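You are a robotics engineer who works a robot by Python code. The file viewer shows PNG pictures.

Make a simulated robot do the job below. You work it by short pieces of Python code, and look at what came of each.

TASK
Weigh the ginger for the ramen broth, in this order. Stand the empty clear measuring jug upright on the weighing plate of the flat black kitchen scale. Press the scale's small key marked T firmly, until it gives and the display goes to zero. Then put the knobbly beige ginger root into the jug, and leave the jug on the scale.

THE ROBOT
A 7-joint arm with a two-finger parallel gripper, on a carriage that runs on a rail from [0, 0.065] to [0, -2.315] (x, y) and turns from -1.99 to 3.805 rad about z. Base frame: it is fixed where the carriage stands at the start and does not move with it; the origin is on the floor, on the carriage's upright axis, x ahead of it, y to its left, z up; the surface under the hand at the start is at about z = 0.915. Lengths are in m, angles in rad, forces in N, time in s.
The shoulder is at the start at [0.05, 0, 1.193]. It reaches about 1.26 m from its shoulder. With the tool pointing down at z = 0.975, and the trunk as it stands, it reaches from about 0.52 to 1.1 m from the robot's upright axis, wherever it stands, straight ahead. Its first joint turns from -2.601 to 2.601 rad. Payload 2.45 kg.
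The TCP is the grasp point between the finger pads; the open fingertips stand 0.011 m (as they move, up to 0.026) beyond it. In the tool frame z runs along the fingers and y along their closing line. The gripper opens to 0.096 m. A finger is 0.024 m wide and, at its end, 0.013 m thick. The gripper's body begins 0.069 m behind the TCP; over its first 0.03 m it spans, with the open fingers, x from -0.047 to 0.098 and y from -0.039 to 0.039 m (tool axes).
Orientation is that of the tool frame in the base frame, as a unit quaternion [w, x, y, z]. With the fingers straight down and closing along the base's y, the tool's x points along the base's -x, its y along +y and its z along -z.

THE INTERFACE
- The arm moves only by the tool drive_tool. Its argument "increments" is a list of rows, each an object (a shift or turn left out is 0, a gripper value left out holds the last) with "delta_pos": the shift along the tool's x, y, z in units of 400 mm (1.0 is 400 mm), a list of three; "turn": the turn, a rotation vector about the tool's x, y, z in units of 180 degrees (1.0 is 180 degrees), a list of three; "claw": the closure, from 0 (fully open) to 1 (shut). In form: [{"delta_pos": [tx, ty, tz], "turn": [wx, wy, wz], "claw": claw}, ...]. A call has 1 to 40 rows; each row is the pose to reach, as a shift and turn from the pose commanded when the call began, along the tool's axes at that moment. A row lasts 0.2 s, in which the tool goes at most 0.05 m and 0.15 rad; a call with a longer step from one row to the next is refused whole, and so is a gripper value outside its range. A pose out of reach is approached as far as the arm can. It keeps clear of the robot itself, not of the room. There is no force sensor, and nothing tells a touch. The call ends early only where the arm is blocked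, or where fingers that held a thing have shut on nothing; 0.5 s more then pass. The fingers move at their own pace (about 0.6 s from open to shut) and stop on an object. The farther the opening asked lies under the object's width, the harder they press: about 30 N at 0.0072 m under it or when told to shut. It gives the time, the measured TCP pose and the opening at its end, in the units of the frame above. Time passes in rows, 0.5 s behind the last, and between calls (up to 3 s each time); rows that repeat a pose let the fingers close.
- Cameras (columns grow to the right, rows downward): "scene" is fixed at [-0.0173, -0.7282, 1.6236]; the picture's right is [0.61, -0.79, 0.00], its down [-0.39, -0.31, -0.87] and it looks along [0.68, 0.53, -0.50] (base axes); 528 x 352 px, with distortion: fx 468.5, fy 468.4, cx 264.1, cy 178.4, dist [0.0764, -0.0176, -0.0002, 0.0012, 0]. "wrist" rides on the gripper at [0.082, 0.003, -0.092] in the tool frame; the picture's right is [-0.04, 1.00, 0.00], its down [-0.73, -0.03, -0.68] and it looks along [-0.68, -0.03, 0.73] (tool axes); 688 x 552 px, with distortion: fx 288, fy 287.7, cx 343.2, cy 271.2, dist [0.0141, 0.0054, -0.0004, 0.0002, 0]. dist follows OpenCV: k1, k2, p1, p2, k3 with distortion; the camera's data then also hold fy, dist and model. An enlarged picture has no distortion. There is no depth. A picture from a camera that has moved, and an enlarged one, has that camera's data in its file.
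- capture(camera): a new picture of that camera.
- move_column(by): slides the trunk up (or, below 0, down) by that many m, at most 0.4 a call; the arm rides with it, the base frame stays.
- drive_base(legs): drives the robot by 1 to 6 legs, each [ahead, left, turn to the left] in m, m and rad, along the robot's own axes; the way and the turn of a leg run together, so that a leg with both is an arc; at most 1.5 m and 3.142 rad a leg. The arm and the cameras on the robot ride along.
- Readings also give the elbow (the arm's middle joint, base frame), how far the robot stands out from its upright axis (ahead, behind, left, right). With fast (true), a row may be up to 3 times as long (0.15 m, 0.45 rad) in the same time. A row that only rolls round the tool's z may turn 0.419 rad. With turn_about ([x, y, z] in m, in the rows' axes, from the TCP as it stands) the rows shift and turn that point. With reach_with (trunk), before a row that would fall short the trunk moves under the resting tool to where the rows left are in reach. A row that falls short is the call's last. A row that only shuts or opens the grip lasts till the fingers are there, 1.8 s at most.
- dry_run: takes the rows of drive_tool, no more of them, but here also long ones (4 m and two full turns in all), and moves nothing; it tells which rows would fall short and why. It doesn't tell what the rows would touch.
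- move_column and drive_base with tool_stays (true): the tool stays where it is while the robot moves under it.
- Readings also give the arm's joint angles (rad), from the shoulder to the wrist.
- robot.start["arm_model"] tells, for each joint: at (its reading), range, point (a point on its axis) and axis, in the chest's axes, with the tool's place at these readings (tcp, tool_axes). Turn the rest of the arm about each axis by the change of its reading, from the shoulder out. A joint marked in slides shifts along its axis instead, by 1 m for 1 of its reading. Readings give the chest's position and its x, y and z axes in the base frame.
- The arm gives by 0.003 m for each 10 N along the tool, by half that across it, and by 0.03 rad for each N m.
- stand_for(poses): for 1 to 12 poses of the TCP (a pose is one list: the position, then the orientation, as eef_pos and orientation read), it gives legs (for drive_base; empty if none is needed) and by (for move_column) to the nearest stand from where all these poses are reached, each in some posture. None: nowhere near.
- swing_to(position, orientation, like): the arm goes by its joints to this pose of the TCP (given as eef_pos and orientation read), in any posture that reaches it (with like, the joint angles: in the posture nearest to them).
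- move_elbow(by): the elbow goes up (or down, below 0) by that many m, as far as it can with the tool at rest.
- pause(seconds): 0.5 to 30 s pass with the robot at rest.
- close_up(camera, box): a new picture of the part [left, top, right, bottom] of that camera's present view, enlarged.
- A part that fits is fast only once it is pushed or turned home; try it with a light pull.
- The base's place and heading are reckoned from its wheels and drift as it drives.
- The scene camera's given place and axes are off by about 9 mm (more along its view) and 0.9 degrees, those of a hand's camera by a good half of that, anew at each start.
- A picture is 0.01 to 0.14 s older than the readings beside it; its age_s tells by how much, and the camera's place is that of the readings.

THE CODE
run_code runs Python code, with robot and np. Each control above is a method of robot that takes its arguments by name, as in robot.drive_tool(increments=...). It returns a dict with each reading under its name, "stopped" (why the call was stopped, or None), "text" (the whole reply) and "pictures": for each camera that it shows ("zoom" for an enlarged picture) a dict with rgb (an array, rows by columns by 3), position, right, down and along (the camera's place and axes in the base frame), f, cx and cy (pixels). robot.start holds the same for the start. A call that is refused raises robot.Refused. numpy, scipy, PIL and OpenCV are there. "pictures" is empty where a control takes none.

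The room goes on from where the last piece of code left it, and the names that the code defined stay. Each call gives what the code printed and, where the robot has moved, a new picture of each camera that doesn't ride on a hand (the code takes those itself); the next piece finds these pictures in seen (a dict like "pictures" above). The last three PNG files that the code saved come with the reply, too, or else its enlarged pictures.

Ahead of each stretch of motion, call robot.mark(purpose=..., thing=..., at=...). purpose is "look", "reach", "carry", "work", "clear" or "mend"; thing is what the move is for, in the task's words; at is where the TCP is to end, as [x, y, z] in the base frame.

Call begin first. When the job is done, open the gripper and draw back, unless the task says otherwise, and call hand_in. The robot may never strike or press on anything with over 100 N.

Request:
begin()

```text
The code runs in /workdir/runs/start0.
t: 0.0
eef_pos: [0.7071, 0.0054, 1.2892]
orientation: [0.003, 0.0, 1.0, 0.001]
gripper_width: 0.096
joint angles: [-0.009, 2.016, 0.133, 0.133, 0.0, -2.011, 0.009]
elbow: [0.6154, 0.0044, 1.4627]
trunk travel left (down, up): [-0.698, 0.012]
robot x, y, heading: [-0.001, -0.0028, 0.002]
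stands out: [0.754, 0.267, 0.276, 2.525]
chest position: [-0.0003, 0.0007, 1.1931]
chest axes: [[1.0, 0.0, 0.0], [0.0, 1.0, 0.0], [0.0, 0.0, 1.0]]
at 0 s; pictures: scene
```

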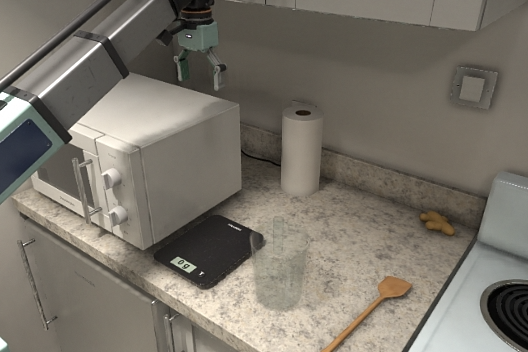

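```python
print(robot.start.keys())
for k,v in robot.start.items():
    if k!='pictures': print(k, v)
from PIL import Image
def save(p,name,s=1):
    im=Image.fromarray(np.asarray(p['rgb']).astype(np.uint8))
    if s!=1: im=im.resize((int(im.width*s),int(im.height*s)),Image.LANCZOS)
    im.save(name)
w0=robot.capture(camera='wrist')['pictures']['wrist']
s0=robot.capture(camera='scene')['pictures']['scene']
for p in (w0,s0): print({k:v for k,v in p.items() if k!='rgb'})
save(w0,'w0.png',1.5); save(s0,'s0.png',2.5)
z=robot.close_up(camera='scene',box=[140,195,330,322])['pictures']['zoom']
print({k:v for k,v in z.items() if k!='rgb'},z['rgb'].shape)
save(z,'z0.png',2)
```

```text
dict_keys(['stopped', 'text', 't', 'eef_pos', 'orientation', 'gripper_width', 'joint angles', 'elbow', 'trunk travel left (down, up)', 'robot x, y, heading', 'stands out', 'chest position', 'chest axes', 'pictures', 'arm_model'])
stopped None
text t: 0.0
eef_pos: [0.7071, 0.0054, 1.2892]
orientation: [0.003, 0.0, 1.0, 0.001]
gripper_width: 0.096
joint angles: [-0.009, 2.016, 0.133, 0.133, 0.0, -2.011, 0.009]
elbow: [0.6154, 0.0044, 1.4627]
trunk travel left (down, up): [-0.698, 0.012]
robot x, y, heading: [-0.001, -0.0028, 0.002]
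stands out: [0.754, 0.267, 0.276, 2.525]
chest position: [-0.0003, 0.0007, 1.1931]
chest axes: [[1.0, 0.0, 0.0], [0.0, 1.0, 0.0], [0.0, 0.0, 1.0]]
t 0.0
eef_pos [0.7071, 0.0054, 1.2892]
orientation [0.003, 0.0, 1.0, 0.001]
gripper_width 0.096
joint angles [-0.009, 2.016, 0.133, 0.133, 0.0, -2.011, 0.009]
elbow [0.6154, 0.0044, 1.4627]
trunk travel left (down, up) [-0.698, 0.012]
robot x, y, heading [-0.001, -0.0028, 0.002]
stands out [0.754, 0.267, 0.276, 2.525]
chest position [-0.0003, 0.0007, 1.1931]
chest axes [[1.0, 0.0, 0.0], [0.0, 1.0, 0.0], [0.0, 0.0, 1.0]]
arm_model {'at': [-0.00838, 2.01586, 0.13352, 0.13352, 0.0, -2.00992, 0.00838], 'range': [[-2.56563, 2.56563], [0.66323, 2.40855], [0.0, 0.29671], [0.0, 0.29671], [-2.86234, 2.86234], [-2.00713, 2.00713], [-3.00197, 3.00197]], 'point': [[0.05, 0.0, -0.13], [0.05, 0.0, 0.0], [0.4773, 0.0036, 0.2038], [0.6158, 0.0048, 0.2699], [0.6158, 0.0048, 0.2699], [0.706, 0.0055, 0.313], [0.7064, 0.0055, 0.248]], 'axis': [[0.0, 0.0, -1.0], [0.0085, -1.0, 0.0], [0.9025, 0.0076, 0.4306], [0.9025, 0.0076, 0.4306], [0.9025, 0.0076, 0.4306], [0.0084, -1.0, 0.0], [0.0059, 0.0, -1.0]], 'slides': [False, False, True, True, False, False, False], 'tcp': [0.7073, 0.0055, 0.0964], 'tool_axes': [[-1.0, 0.0, -0.0059], [0.0, 1.0, 0.0], [0.0059, 0.0, -1.0]]}
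{'position': array([0.6254, 0.009 , 1.3798]), 'right': array([ 4.200e-02,  9.991e-01, -6.000e-04]), 'down': array([ 0.7297, -0.0303,  0.683 ]), 'along': array([ 0.6825, -0.0291, -0.7303]), 'f': 288.0, 'cx': 343.2, 'cy': 271.2, 'fy': 287.7, 'dist': array([ 0.0141,  0.0054, -0.0004,  0.0002,  0.    ]), 'model': 'radial', 'age_s': 0.047}
{'position': array([-0.0173, -0.7282,  1.6236]), 'right': array([ 0.6147, -0.7888,  0.    ]), 'down': array([-0.3943, -0.3073, -0.8661]), 'along': array([ 0.6831,  0.5324, -0.4999]), 'f': 468.5, 'cx': 264.1, 'cy': 178.4, 'fy': 468.4, 'dist': array([ 0.0764, -0.0176, -0.0002,  0.0012,  0.    ]), 'model': 'radial', 'age_s': 0.022}
{'position': array([-0.0173, -0.7282,  1.6236]), 'right': array([ 0.6147, -0.7888,  0.    ]), 'down': array([-0.3943, -0.3073, -0.8661]), 'along': array([ 0.6831,  0.5324, -0.4999]), 'f': 1306.4, 'cx': 344.5, 'cy': -45.0, 'age_s': 0.022} (354, 528, 3)
at 0 s; pictures: w0.png, s0.png, z0.png
```

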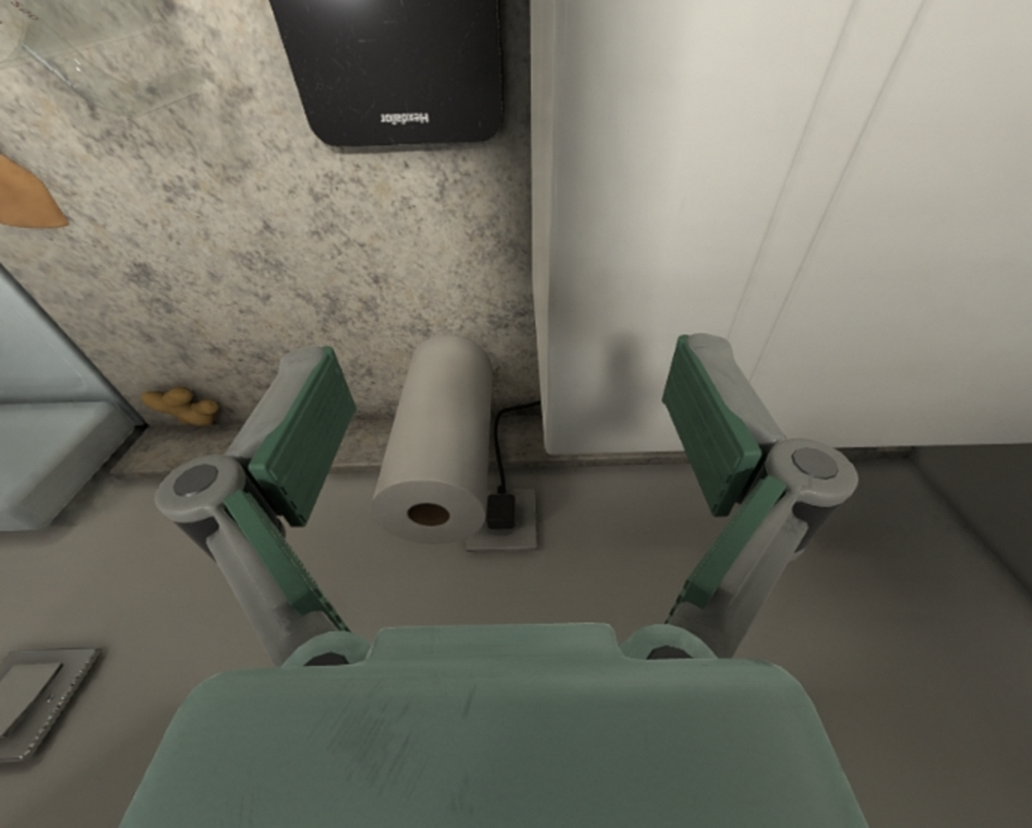

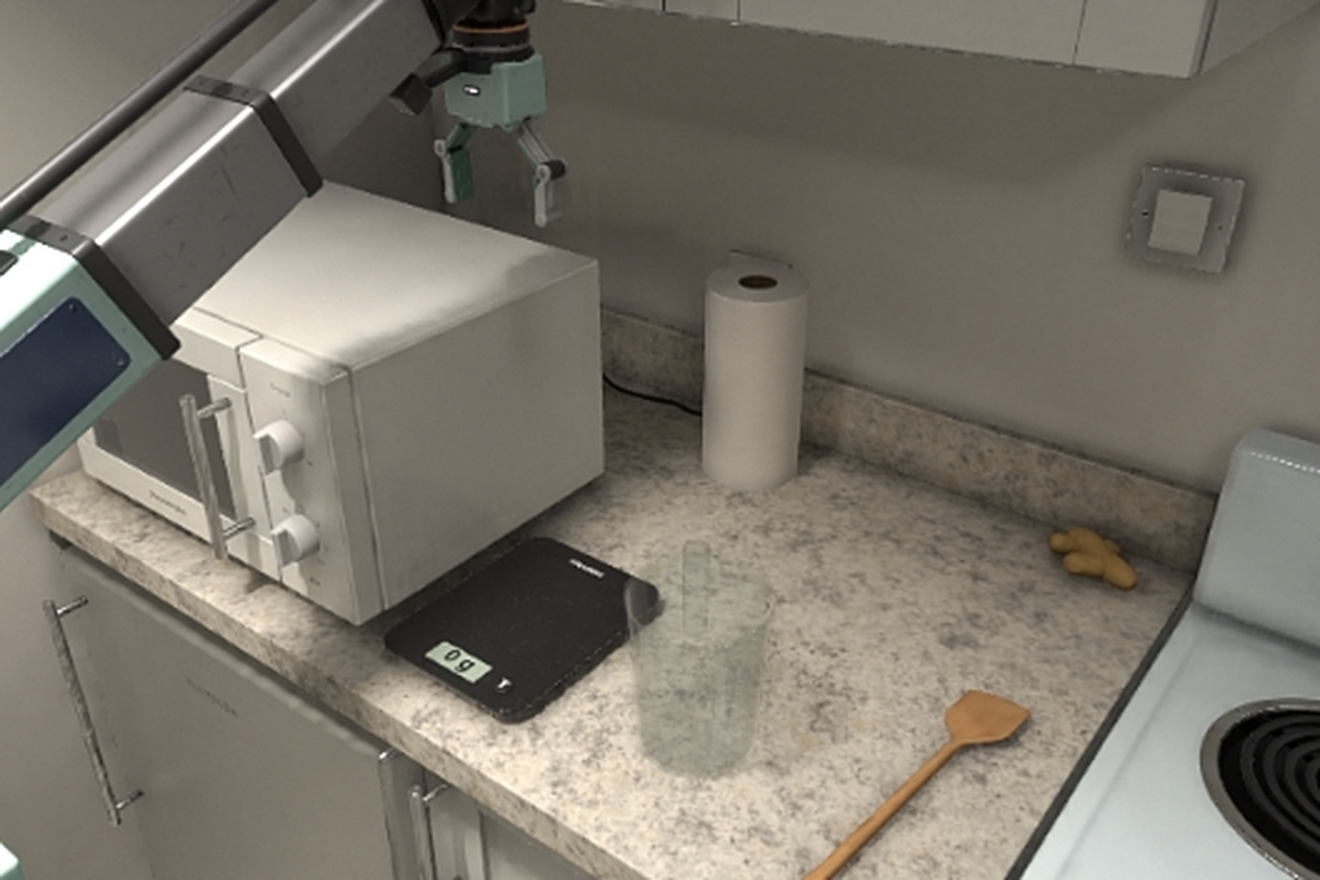

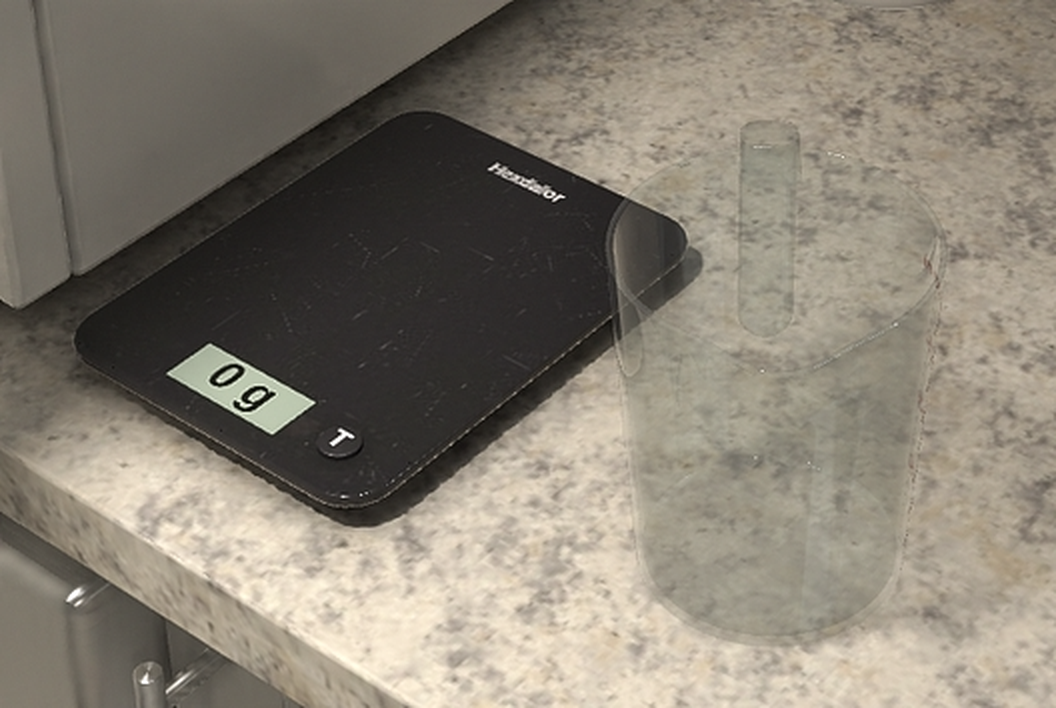

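```python
import cv2
from scipy.spatial.transform import Rotation as Rot, Slerp
np.set_printoptions(precision=4,suppress=True)
def Kof(p): return np.array([[p['f'],0,p['cx']],[0,p.get('fy',p['f']),p['cy']],[0,0,1.]])
def Rof(p): return np.array([p['right'],p['down'],p['along']]).T
def ray(p,u,v):
    d=np.array(p.get('dist',np.zeros(5)),float)
    x=cv2.undistortPoints(np.array([[[u,v]]],float),Kof(p),d)[0,0]
    r=Rof(p)@np.array([x[0],x[1],1]); return r/np.linalg.norm(r)
def onz(p,u,v,z):
    r=ray(p,u,v); o=np.array(p['position']); return o+r*(z-o[2])/r[2]
def proj(p,P):
    P=np.atleast_2d(np.array(P,float)); c=(P-np.array(p['position']))@Rof(p)
    d=np.array(p.get('dist',np.zeros(5)),float)
    return cv2.projectPoints(c,np.zeros(3),np.zeros(3),Kof(p),d)[0][:,0]
def tri(obs):
    A=np.zeros((3,3));b=np.zeros(3);L=[]
    for p,u,v in obs:
        r=ray(p,u,v);M=np.eye(3)-np.outer(r,r);A+=M;b+=M@np.array(p['position']);L.append((M,np.array(p['position'])))
    X=np.linalg.solve(A,b); return X,[round(float(np.linalg.norm(M@(X-o))),4) for M,o in L]
def zoom(cam,box,name=None,s=2):
    z=robot.close_up(camera=cam,box=box)['pictures']['zoom']
    if name: save(z,name,s)
    return z
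zA=z
zj=zoom('scene',[210,208,360,318],'zj.png',2.5)
zg=zoom('scene',[395,195,483,254],'zg.png',2)
zw=zoom('wrist',[0,0,172,138],'zw.png',1.5)
for q in (zj,zg,zw): print(q['rgb'].shape,q['f'],q['cx'],q['cy'])
```

```text
(354, 528, 3) 1519.0 196.7 -95.7
(354, 528, 3) 2827.3 -777.1 -98.9
(548, 688, 3) 1160.1 1348.9 1066.4
at 0 s; pictures: zj.png, zg.png, zw.png
```

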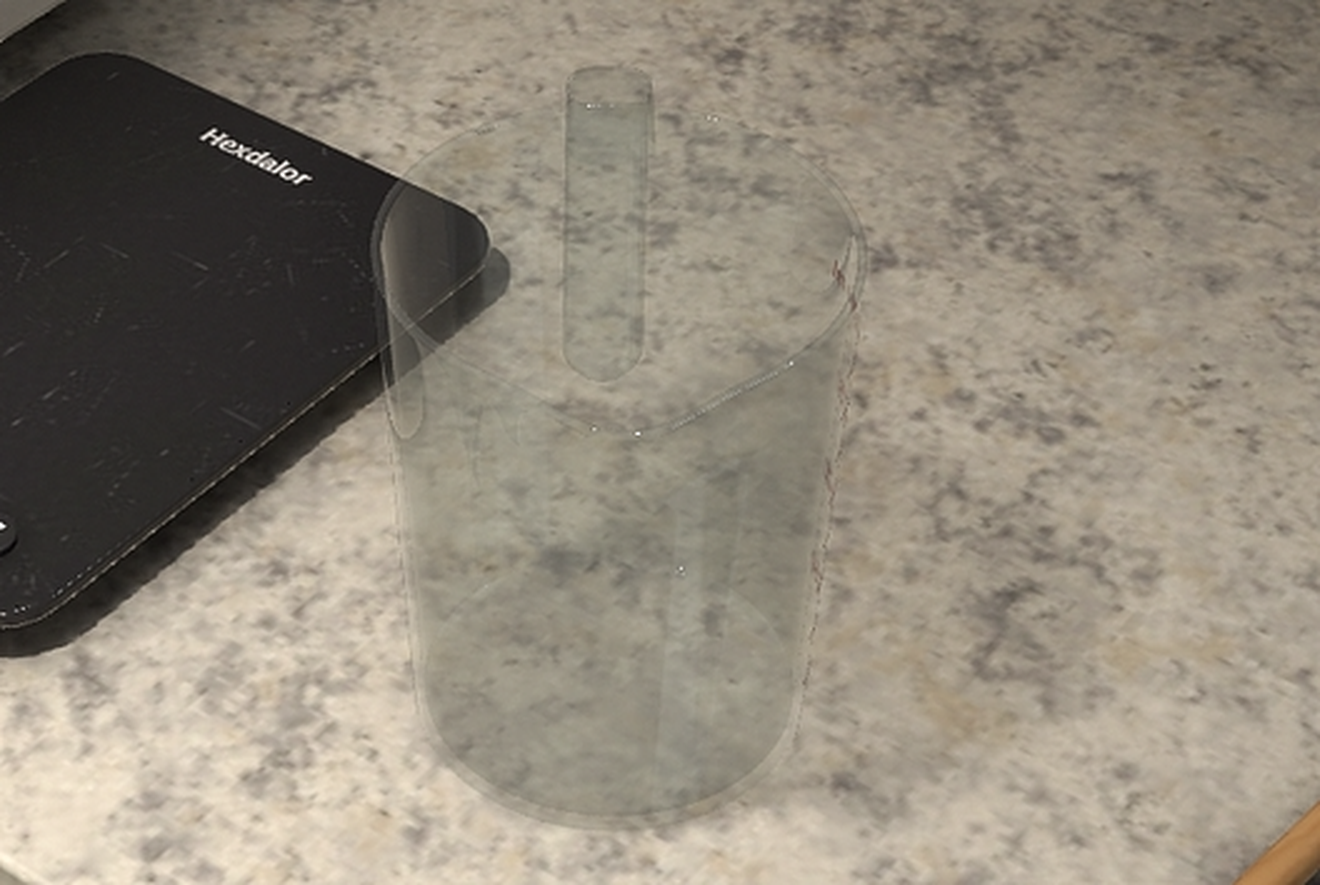

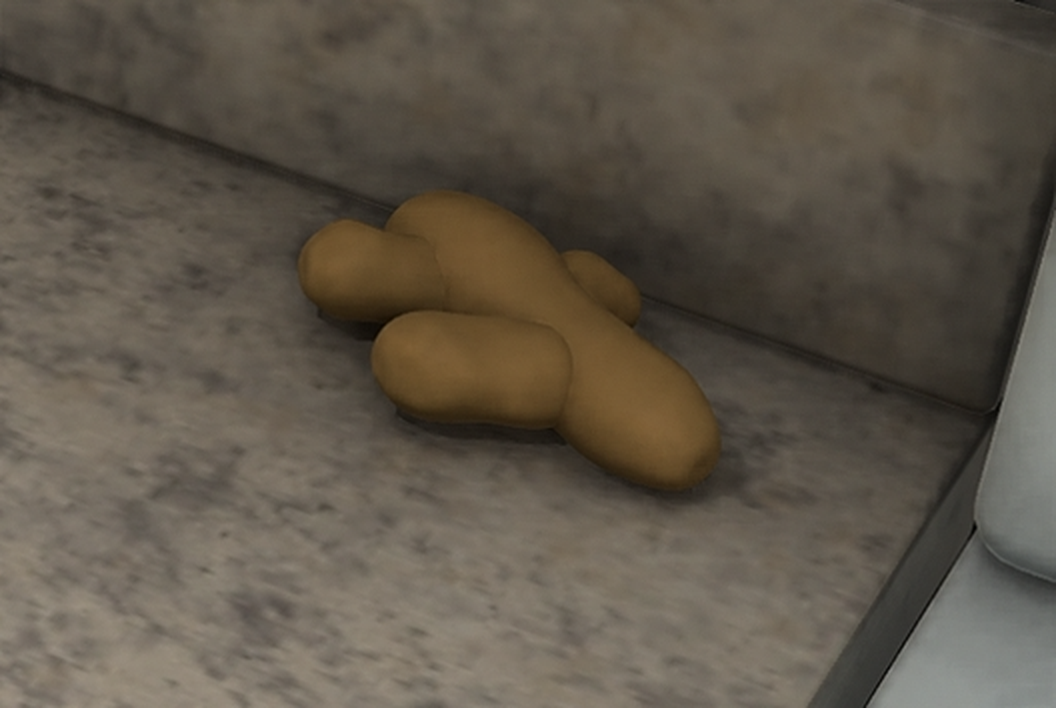

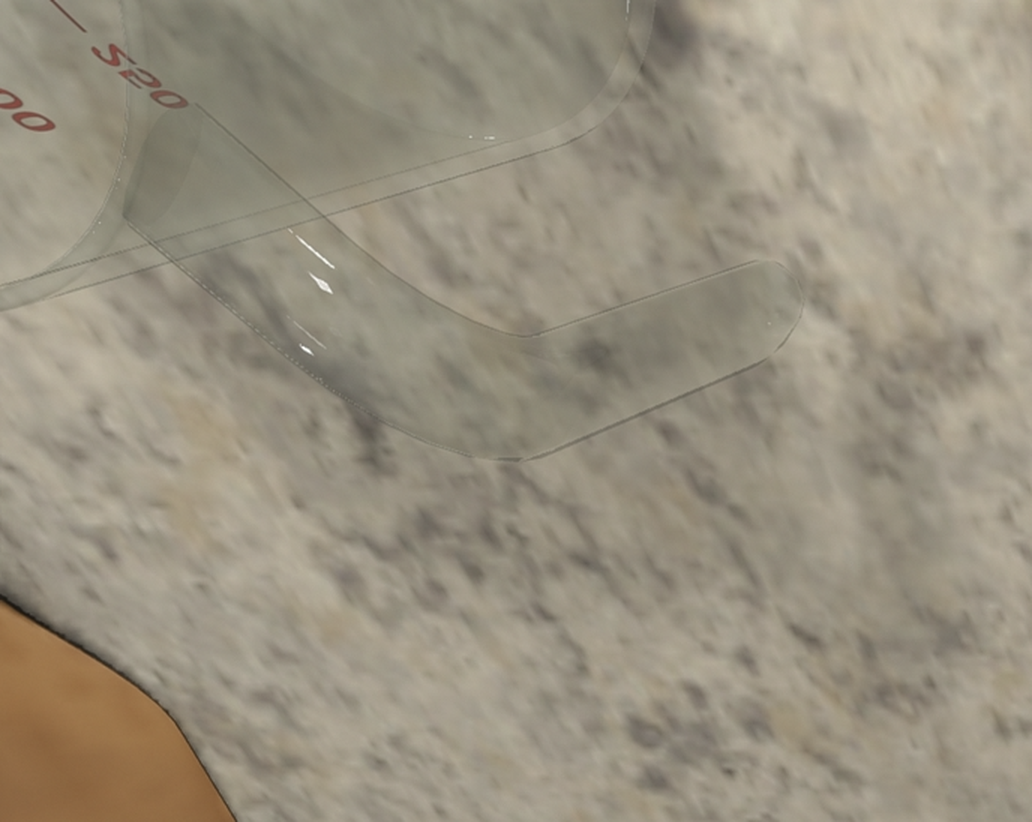

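```python
Z=0.915
print('scale corners (z .935)')
for u,v in [(425,100),(702,240),(345,518),(62,345),(341,437),(242,388),(527,183)]:
    print((u,v),onz(zA,u/2,v/2,0.935))
print('logo',tri([(zA,527/2,183/2),(w0,404/1.5,119/1.5)]))
print('towel hole',tri([(s0,757/2.5,282/2.5),(w0,428/1.5,514/1.5)]))
print('mw corner',tri([(s0,598/2.5,262/2.5),(w0,546/1.5,453/1.5)]))
print('jug base front',onz(zj,610/2.5,830/2.5,Z),onz(zj,413/2.5,690/2.5,Z),onz(zj,807/2.5,690/2.5,Z))
print('ginger')
for u,v in [(700,460),(420,215),(320,265),(395,360),(620,290),(570,340)]:
    print((u,v),onz(zg,u/2,v/2,0.93))
print('splash base',onz(zg,0,35,Z),onz(zg,990/2,412/2,Z))
print('mw',onz(s0,385/2.5,610/2.5,0.925),onz(s0,603/2.5,475/2.5,0.925))
zw2=zoom('wrist',[60,220,180,316],'zw2.png',1.5)
zw3=zoom('wrist',[170,0,370,160],'zw3.png',1.5)
zs2=zoom('scene',[150,0,528,252],'zs2.png',2.5)
```

```text
scale corners (z .935)
(425, 100) [ 0.7073 -0.0067  0.935 ]
(702, 240) [ 0.7019 -0.1748  0.935 ]
(345, 518) [ 0.4838 -0.1738  0.935 ]
(62, 345) [ 0.4851 -0.0113  0.935 ]
(341, 437) [ 0.5152 -0.1408  0.935 ]
(242, 388) [ 0.5117 -0.089   0.935 ]
(527, 183) [ 0.6869 -0.0876  0.935 ]
logo (array([ 0.6934, -0.0876,  0.9333]), [0.0045, 0.0045])
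towel hole (array([ 0.974 , -0.0876,  1.1493]), [0.0017, 0.0017])
mw corner (array([0.8443, 0.0216, 1.1869]), [0.0036, 0.0036])
jug base front [ 0.546  -0.3268  0.915 ] [ 0.554  -0.2568  0.915 ] [ 0.6174 -0.3383  0.915 ]
ginger
(700, 460) [ 1.0015 -0.5178  0.93  ]
(420, 215) [ 1.053  -0.4393  0.93  ]
(320, 265) [ 1.0211 -0.4295  0.93  ]
(395, 360) [ 0.9971 -0.4554  0.93  ]
(620, 290) [ 1.0515 -0.4837  0.93  ]
(570, 340) [ 1.0268 -0.4818  0.93  ]
splash base [ 1.0744 -0.3338  0.915 ] [ 1.0781 -0.5558  0.915 ]
mw [0.5279 0.0306 0.925 ] [0.8447 0.0267 0.925 ]
at 0 s; pictures: zw2.png, zw3.png, zs2.png
```

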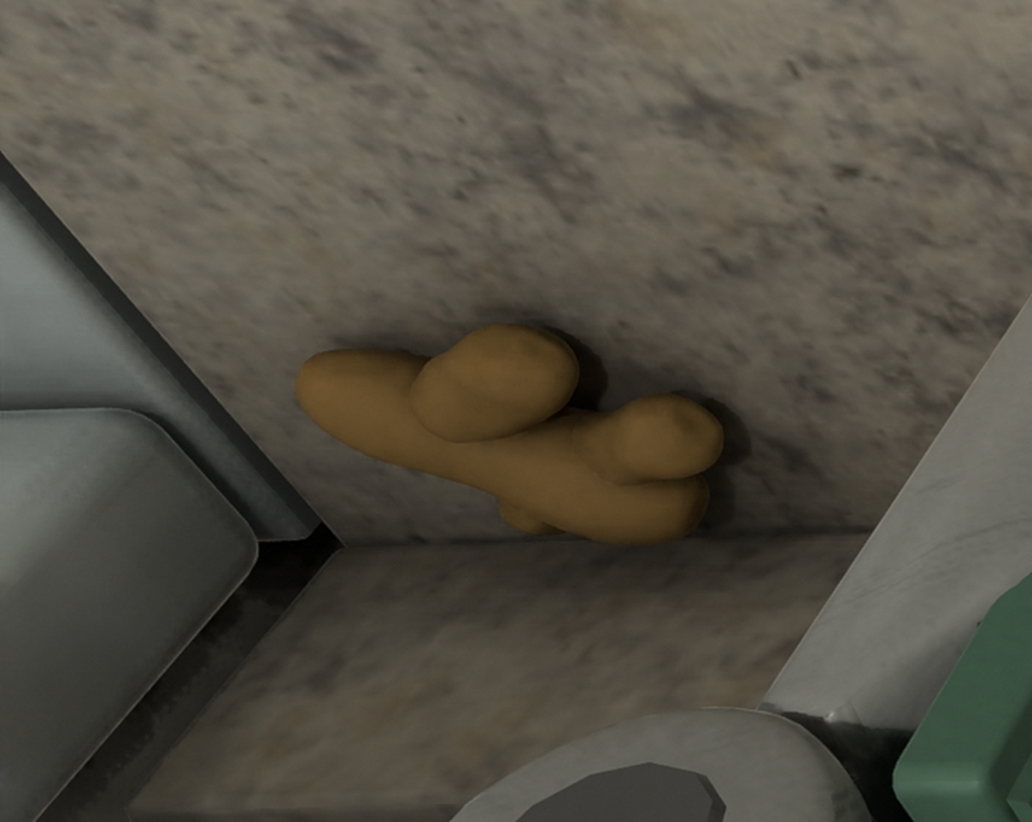

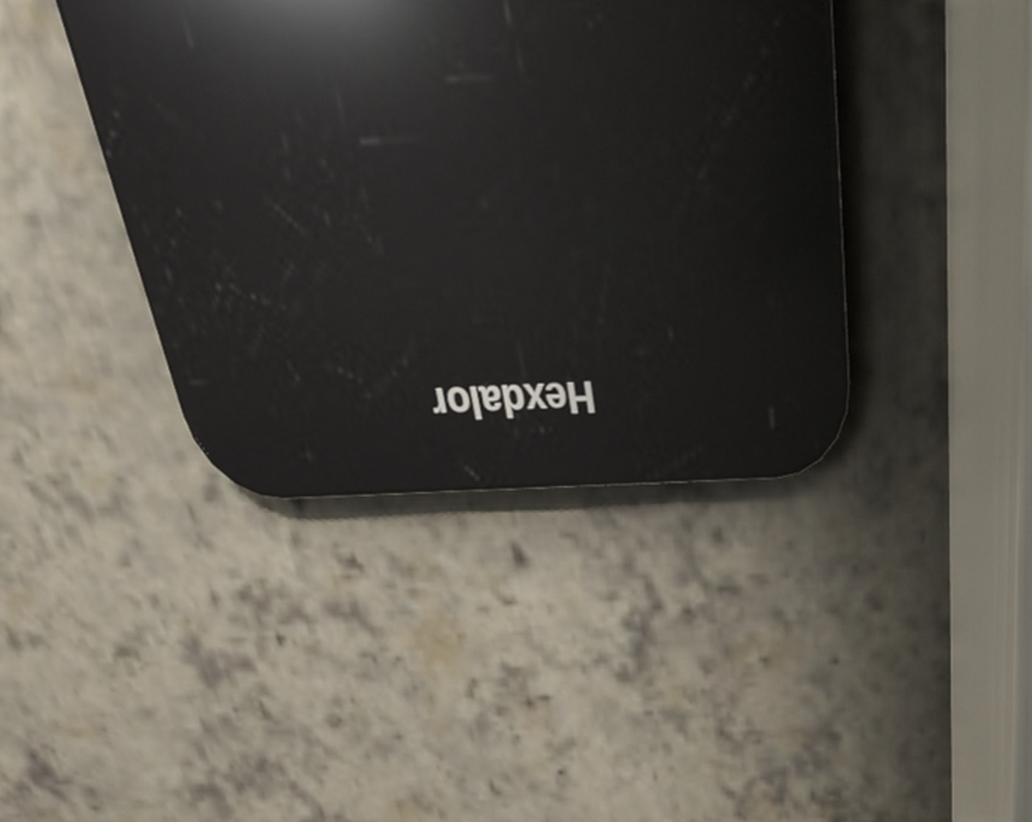

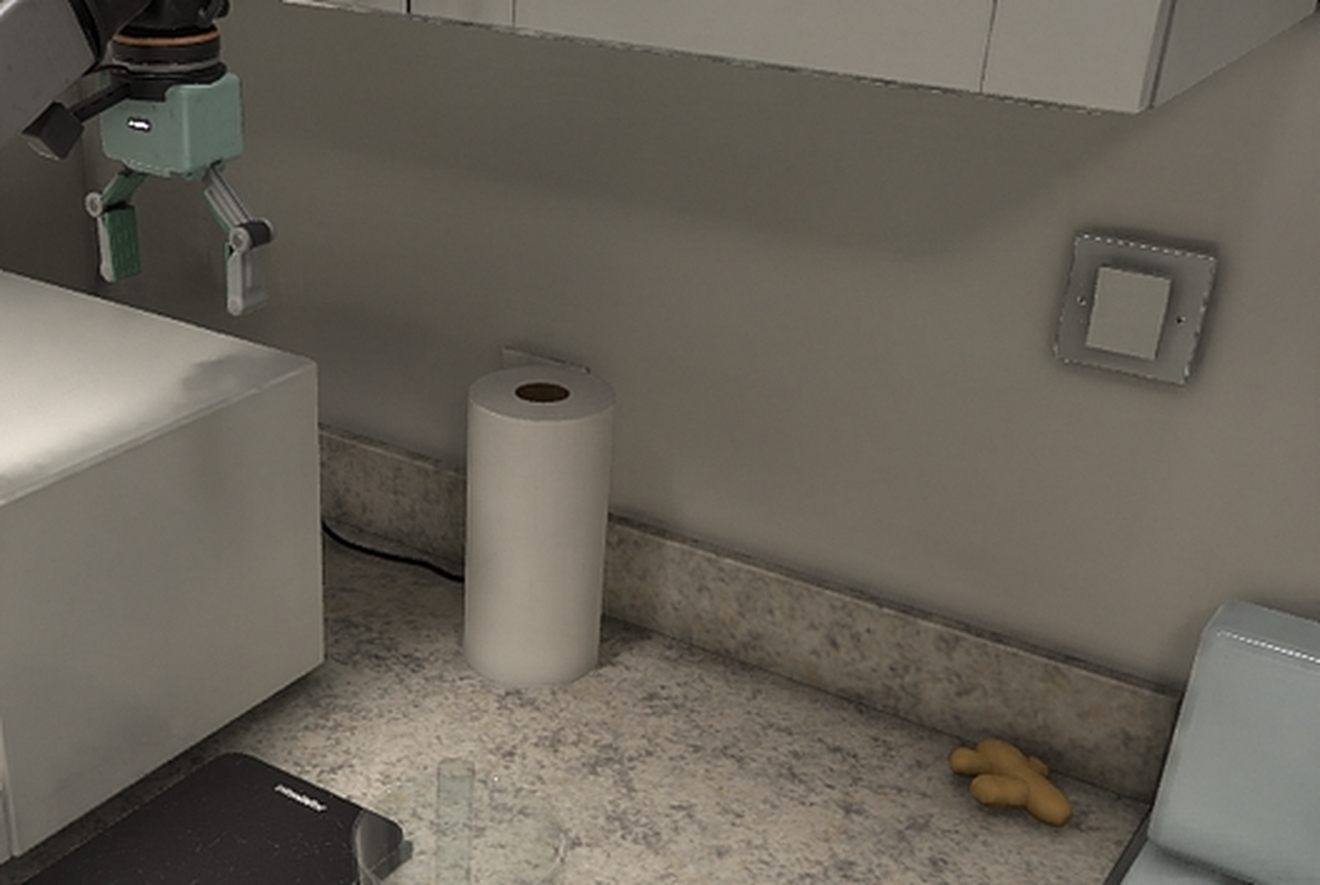

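```python
from scipy.optimize import least_squares
rim=np.array([(371,250),(378,212),(398,180),(440,148),(487,128),(712,115),(790,152),(840,195),(862,235),(865,270),(383,305),(850,315)])/2.5
base=np.array([(418,715),(440,760),(490,802),(550,824),(610,830),(680,820),(740,795),(785,755),(803,715)])/2.5
def res(x):
    cx,cy,r0,r1,h=x
    a=[np.hypot(*(onz(zj,u,v,Z+h)[:2]-[cx,cy]))-r1 for u,v in rim]
    b=[np.hypot(*(onz(zj,u,v,Z+0.002)[:2]-[cx,cy]))-r0 for u,v in base]
    return np.array(a+b)
s=least_squares(res,[.585,-.297,.05,.06,.14]);print(s.x,s.fun)
print('spout',onz(zj,620/2.5,440/2.5,Z+s.x[4]))
print('handle end',tri([(zj,603/2.5,365/2.5),(zw,775/1.5,305/1.5)]))
def onx(p,u,v,x):
    r=ray(p,u,v); o=np.array(p['position']); return o+r*(x-o[0])/r[0]
for x in (.74,.77,.8): print('cab',onx(zs2,1143/2.5,110/2.5,x),onx(zs2,285/2.5,2/2.5,x))
print('splash top',onx(zs2,1175/2.5,700/2.5,1.077),onx(zs2,610/2.5,522/2.5,1.077))
print('switch',onx(zs2,1058/2.5,358/2.5,1.095),onx(zs2,1215/2.5,255/2.5,1.095))
def ortho(p,x0,x1,y0,y1,z,res=0.001):
    xs=np.arange(x1,x0,-res);ys=np.arange(y1,y0,-res)
    Y,X=np.meshgrid(ys,xs);P=np.stack([X.ravel(),Y.ravel(),np.full(X.size,z)],1)
    uv=proj(p,P).reshape(X.shape+(2,)).astype(np.float32)
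    return cv2.remap(np.asarray(p['rgb']).astype(np.uint8),uv[...,0],uv[...,1],cv2.INTER_CUBIC)
zs3=zoom('scene',[200,170,470,350]); zw4=zoom('wrist',[30,30,370,300])
a=ortho(zs3,.6,1.1,-.6,.05,Z);b=ortho(zw4,.6,1.1,-.6,.05,Z)
Image.fromarray(np.vstack([a,b])).save('o.png')
```

```text
[ 0.5852 -0.2972  0.0512  0.0602  0.1445] [-0.0004  0.0001  0.0004 -0.0001 -0.001   0.0013 -0.0004 -0.0003  0.
 -0.0001  0.0003  0.0001 -0.0004  0.0002  0.0006  0.0004 -0.0001 -0.0006
 -0.0004  0.0001  0.0002]
spout [ 0.5282 -0.3399  1.0595]
handle end (array([ 0.6616, -0.2413,  0.9482]), [0.0025, 0.0025])
cab [ 0.74   -0.5337  1.461 ] [ 0.74   -0.0504  1.4549]
cab [ 0.77   -0.526   1.4546] [ 0.77   -0.0236  1.4482]
cab [ 0.8    -0.5183  1.4482] [0.8    0.0033 1.4416]
splash top [ 1.077  -0.5523  1.003 ] [ 1.077  -0.0945  1.0005]
switch [ 1.095  -0.4226  1.2175] [ 1.095  -0.5038  1.3046]
at 0 s; pictures: o.png
```

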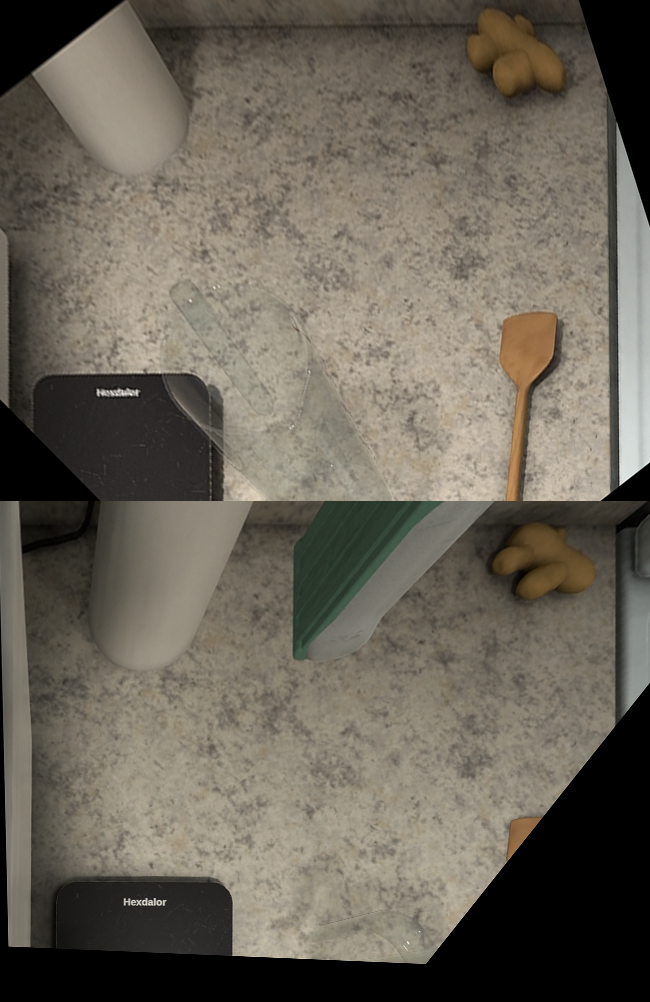

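```python
last=robot.start
def q2R(q): return Rot.from_quat([q[1],q[2],q[3],q[0]])
def R2q(R): q=R.as_quat(); return [q[3],q[0],q[1],q[2]]
def cur(): return np.array(last['eef_pos']),q2R(last['orientation'])
R0=q2R([0,0,1,0])
def Rz(d): return Rot.from_euler('z',d,degrees=True)
def hdir(d): return np.array([np.cos(np.radians(d)),np.sin(np.radians(d)),0])
def orient(xaz,tilt=0,taz=0):
    "tool x azimuth; fingers tilted by tilt deg toward azimuth taz"
    ax=np.cross([0,0,-1],hdir(taz))
    return Rot.from_rotvec(ax*np.radians(tilt))*Rz(xaz-180)*R0
def claw(w): return float(np.clip(1-w/0.096,0,1))
def plan(wps,v=0.045,w=0.13,blend=0.04,acc=3,dec=3,start=None):
    "wps: list of (pos,Rot); flowing path with rounded corners"
    p0,r0=start or cur()
    P=[p0]+[np.array(a,float) for a,_ in wps]; Rs=[r0]+[b for _,b in wps]
    seg=[max(np.linalg.norm(P[i+1]-P[i])/v,(Rs[i].inv()*Rs[i+1]).magnitude()/w,1e-3) for i in range(len(wps))]
    S=np.r_[0,np.cumsum(seg)]; sl=Slerp(S,Rot.concatenate(Rs)); P=np.array(P)
    def at(s):
        h=min(blend/v,s,S[-1]-s); ss=np.clip(np.linspace(s-h,s+h,21),0,S[-1])
        return np.array([np.interp(ss,S,P[:,k]).mean() for k in range(3)]),sl(ss).mean()
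    n=1
    while True:
        sp=np.array([min(1,(i+.7)/acc,(n-i-.4)/dec) for i in range(n)])
        if sp.sum()>=S[-1]: break
        n+=1
    return [at(min(s,S[-1])) for s in np.cumsum(sp)/sp.sum()*S[-1]]
def rows(path,claws=None,start=None):
    p0,r0=start or cur(); out=[]
    for i,(p,r) in enumerate(path):
        d={'delta_pos':(r0.inv().apply(p-p0)/0.4).tolist(),'turn':((r0.inv()*r).as_rotvec()/np.pi).tolist()}
        c=claws[i] if isinstance(claws,(list,np.ndarray)) else claws
        if c is not None: d['claw']=float(c)
        out.append(d)
    return out
def go(rw,**k):
    global last
    last=robot.drive_tool(increments=rw,**k); print(last['text']); return last
zh=zoom('scene',[140,0,290,100],'zh.png',2)
J=np.array([0.587,-0.299,0]); az=-54
G=J+hdir(az)*0.0585+[0,0,1.05]
Rg=orient(216,3.5,az+180)
pre=G-Rg.apply([0,0,0.075])
path=plan([(pre+[0.01,0.04,0.045],Rg),(pre,Rg)])
rw=rows(path,claw(0.05))
print(len(rw),robot.dry_run(increments=rw)['text'])
```

```text
12 every row is in reach
at 0 s; pictures: scene, zh.png
```

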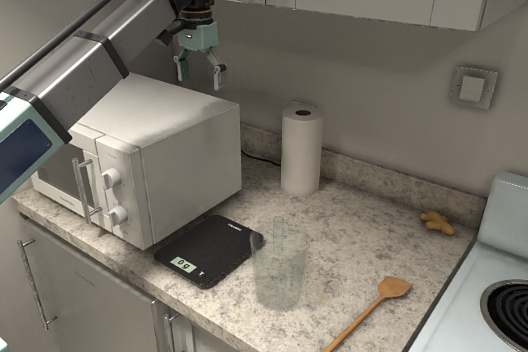

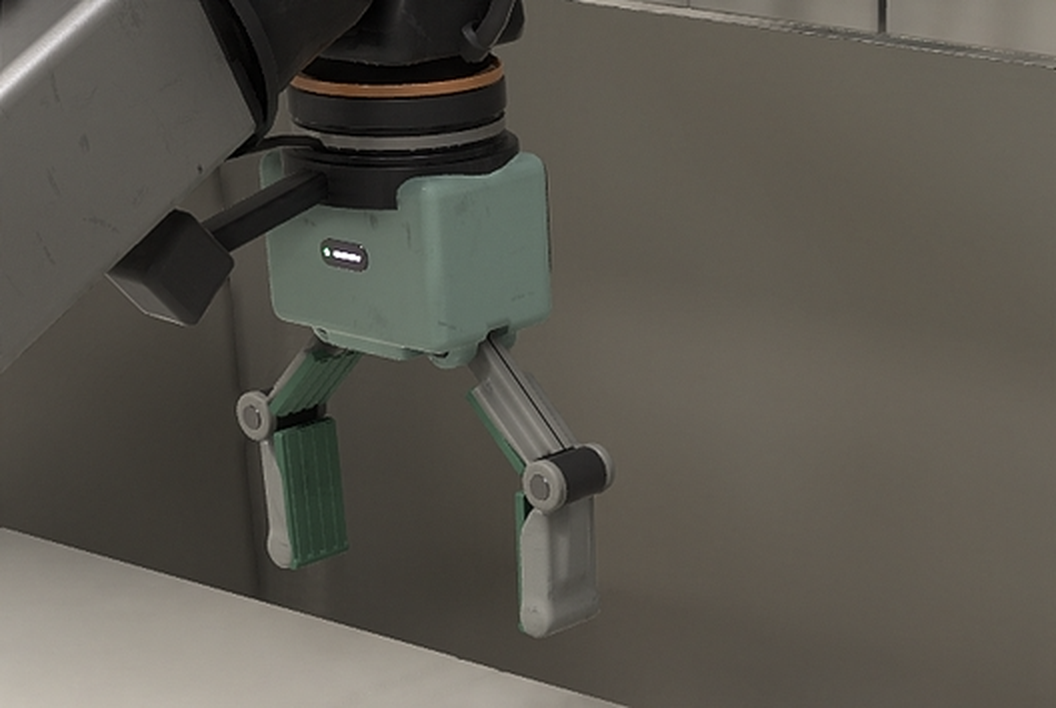

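```python
fl=zoom('wrist',[90,215,270,359],'fl.png',1.5); fr=zoom('wrist',[410,210,590,354],'fr.png',1.5)
p0,r0=cur(); P00,R00=p0,r0
for a,b in [((253,417),(815,464)),((541,488),(196,479))]:
    X,e=tri([(zh,a[0]/2,a[1]/2),(w0,b[0]/1.5,b[1]/1.5)]); print(r0.inv().apply(X-p0),e)
print('cam in tool',r0.inv().apply(w0['position']-p0),r0.inv().as_matrix()@Rof(w0))
for q,sg in((fl,-1),(fr,1)):
    print(proj(q,[p0+r0.apply([x,sg*.048,.011]) for x in(.012,-.012)])*1.5)
```

```text
[ 0.0271  0.0519 -0.0437] [0.0038, 0.0038]
[ 0.0187 -0.0589 -0.0392] [0.0013, 0.0013]
cam in tool [ 0.0812  0.0038 -0.0911] [[-0.042  -0.7338 -0.6781]
 [ 0.9991 -0.0289 -0.0306]
 [ 0.0029 -0.6787  0.7343]]
[[791.3703  93.4292]
 [878.6222 327.3214]]
[[276.5993  78.4601]
 [211.7467 322.542 ]]
at 0 s; pictures: fl.png, fr.png
```

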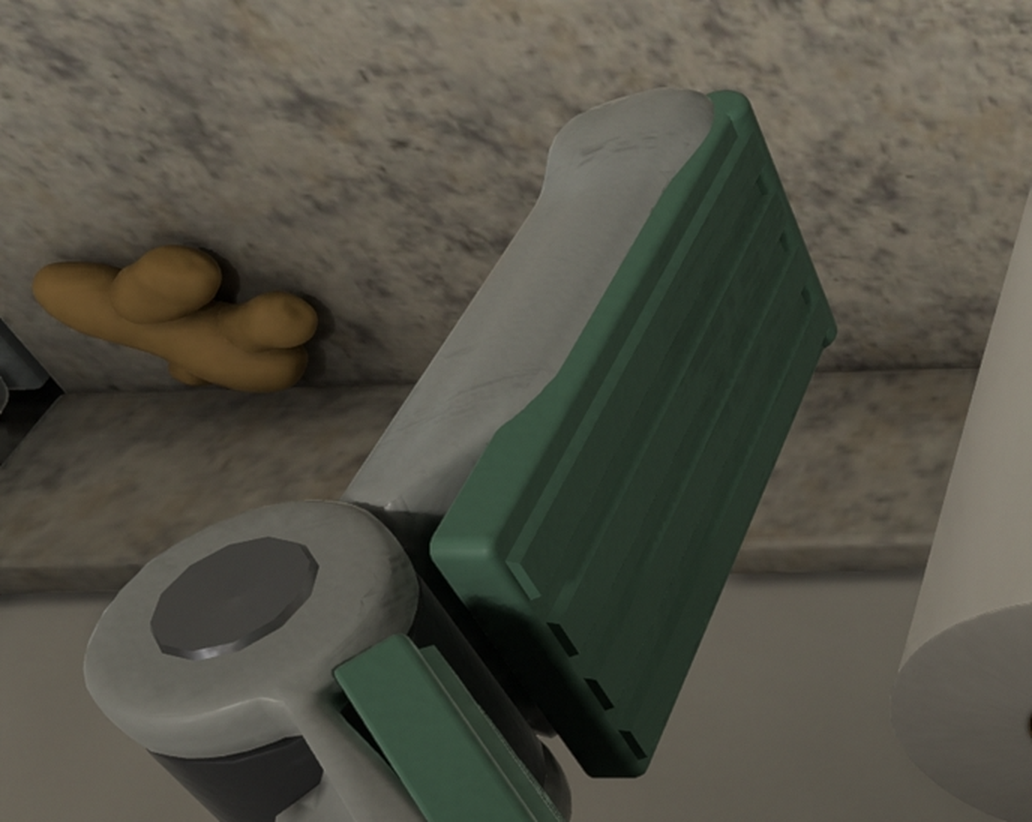

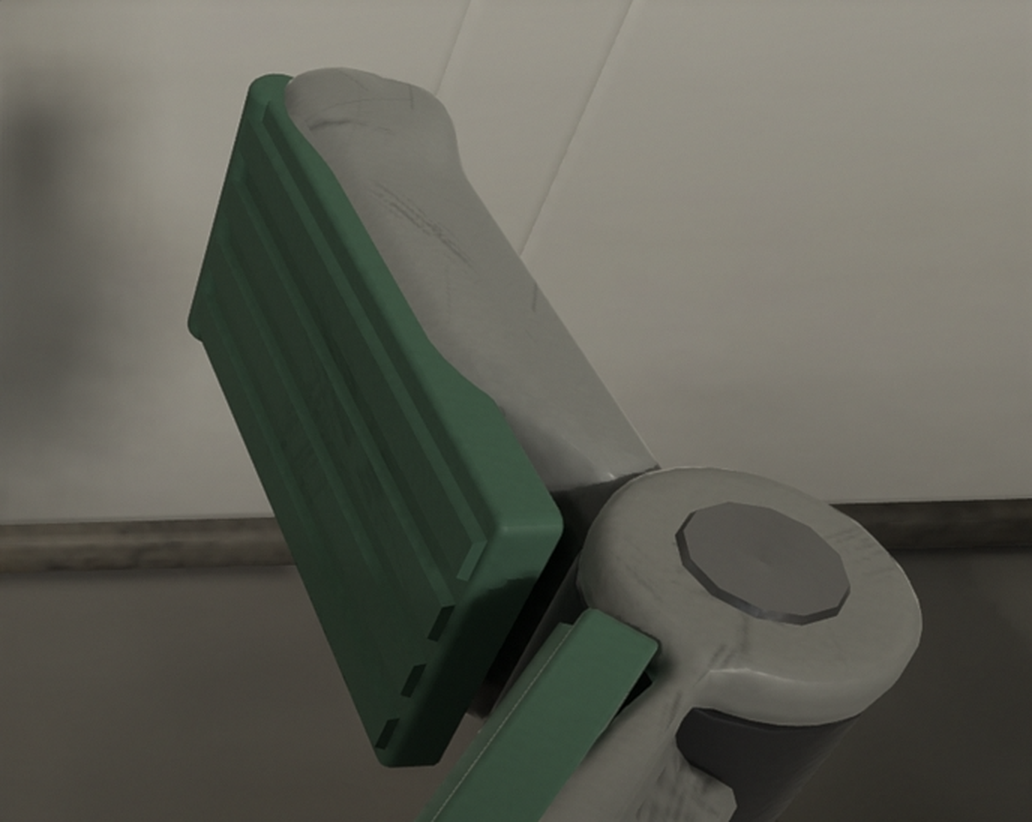

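```python
robot.mark(purpose='reach',thing='clear measuring jug',at=G.tolist())
go(rw)
r=robot.capture(camera='wrist'); w1=r['pictures']['wrist']; print(r['text']); print({k:v for k,v in w1.items() if k!='rgb'})
P1,R1=cur()
save(w1,'w1.png',2)
w1z=zoom('wrist',[280,0,600,256],'w1z.png',2)
```

```text
t: 3.0
eef_pos: [0.6222, -0.3507, 1.1276]
orientation: [-0.009, -0.307, 0.951, 0.026]
gripper_width: 0.05
joint angles: [0.557, 1.787, 0.119, 0.119, 0.021, -1.84, -1.176]
elbow: [0.547, -0.3077, 1.3204]
joints allow a turn about the tool's z of: [4.189, -1.745]
trunk travel left (down, up): [-0.698, 0.012]
robot x, y, heading: [-0.001, -0.0028, 0.002]
stands out: [0.681, 0.267, 0.276, 2.525]
chest position: [-0.0003, 0.0007, 1.1931]
chest axes: [[1.0, 0.0, 0.0], [0.0, 1.0, 0.0], [0.0, 0.0, 1.0]]
taken
{'position': array([ 0.5569, -0.3998,  1.2173]), 'right': array([-0.5511,  0.8325,  0.0565]), 'down': array([0.6359, 0.3751, 0.6746]), 'along': array([ 0.5405,  0.4076, -0.736 ]), 'f': 288.0, 'cx': 343.2, 'cy': 271.2, 'fy': 287.7, 'dist': array([ 0.0141,  0.0054, -0.0004,  0.0002,  0.    ]), 'model': 'radial', 'age_s': 0.045}
at 3 s; pictures: scene, w1.png, w1z.png
```

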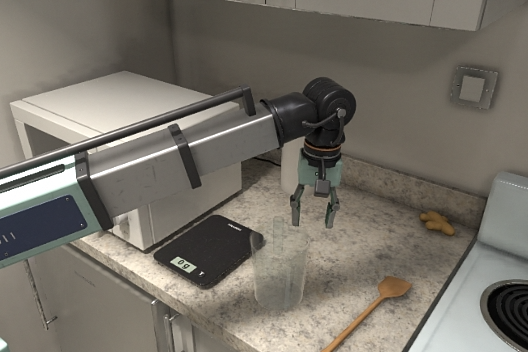

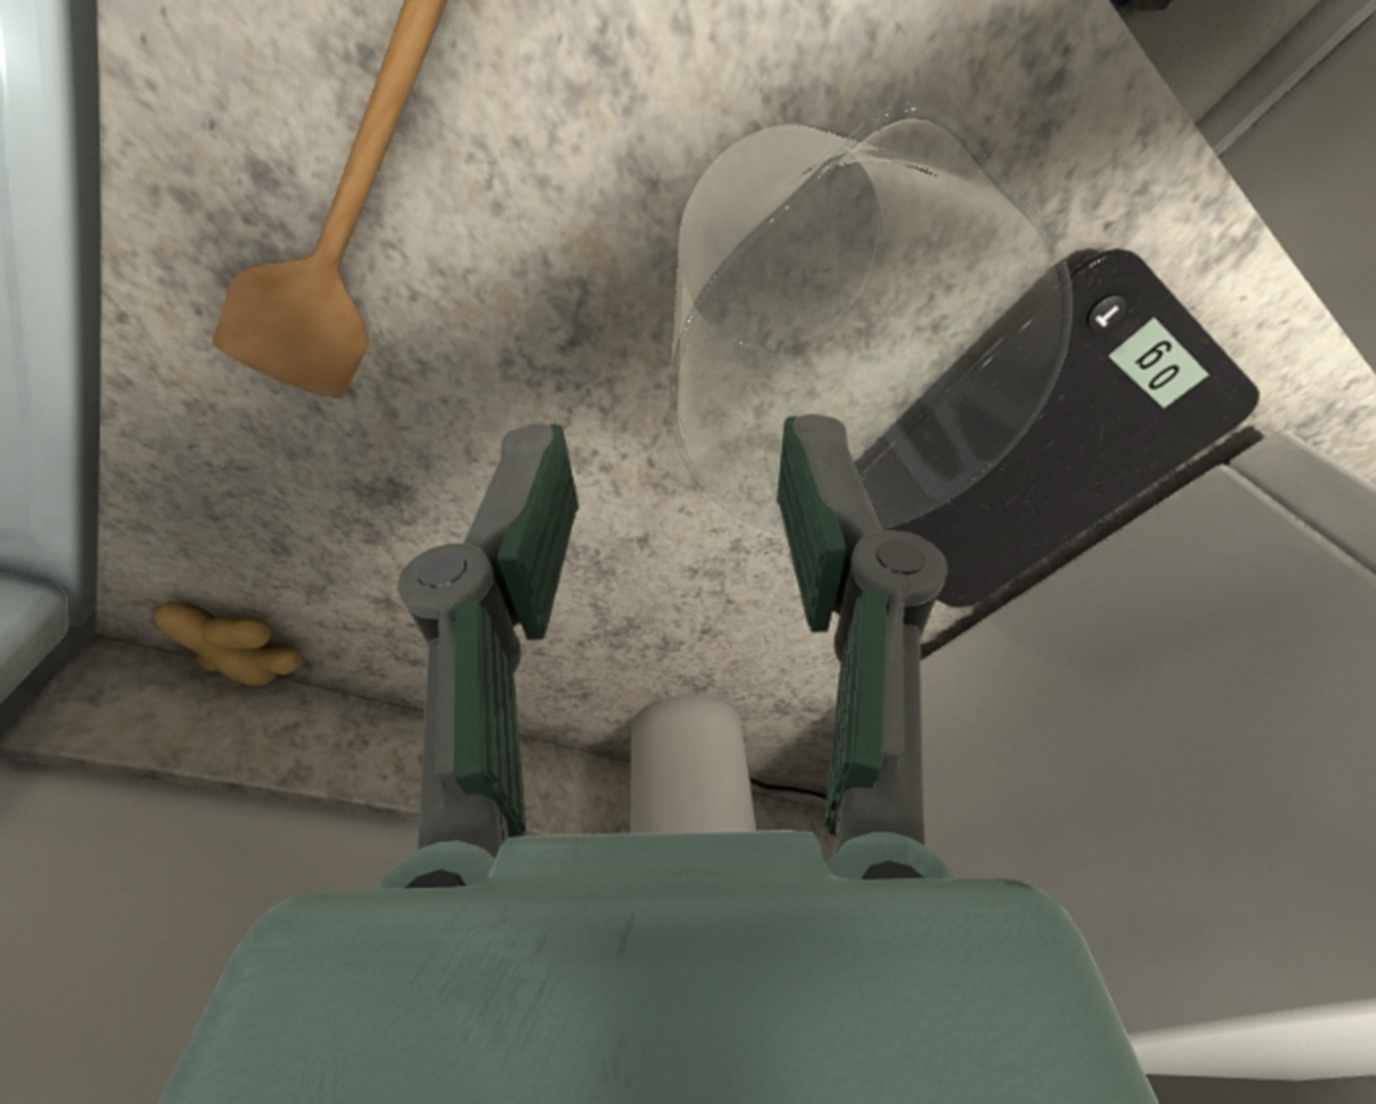

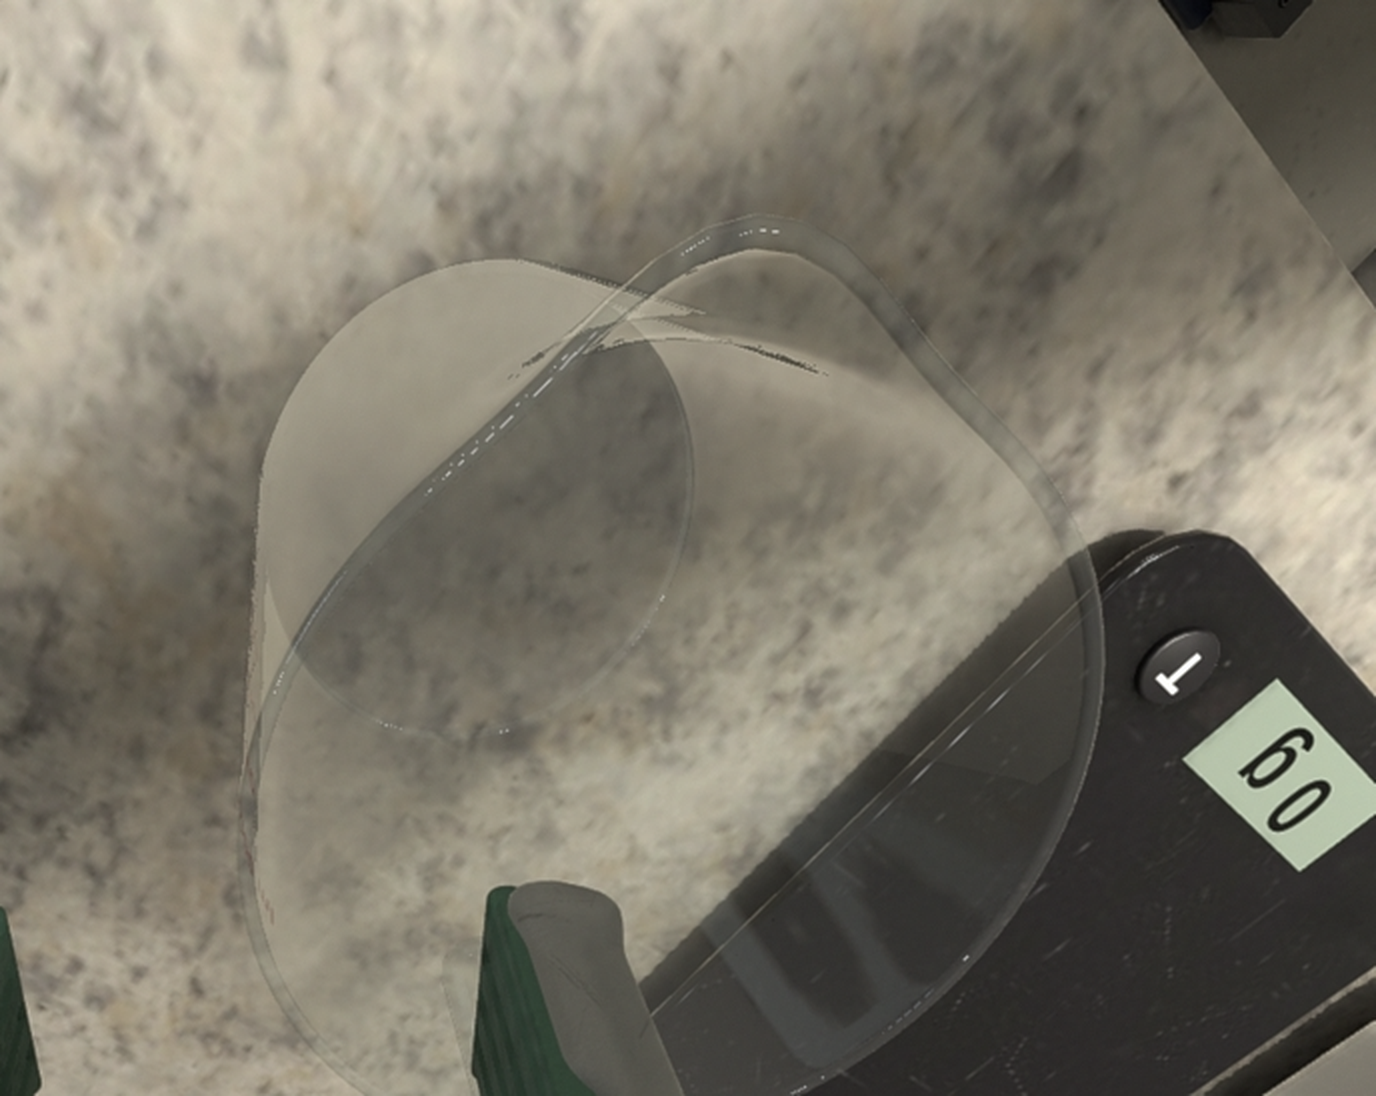

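```python
w1k=zoom('wrist',[510,115,640,219],'w1k.png',1.5)
w1g=zoom('wrist',[50,275,170,371],'w1g.png',1.5)
s1h=zoom('scene',[260,160,370,234],'s1h.png',2)
w1a=zoom('wrist',[40,0,380,272]); w1b=zoom('wrist',[40,150,300,358]); s1=seen['scene']
s1a=zoom('scene',[290,230,450,337]); s1b=zoom('scene',[340,185,480,278]); s1c=zoom('scene',[190,270,310,350])
```

```text
at 3 s; pictures: w1k.png, w1g.png, s1h.png
```

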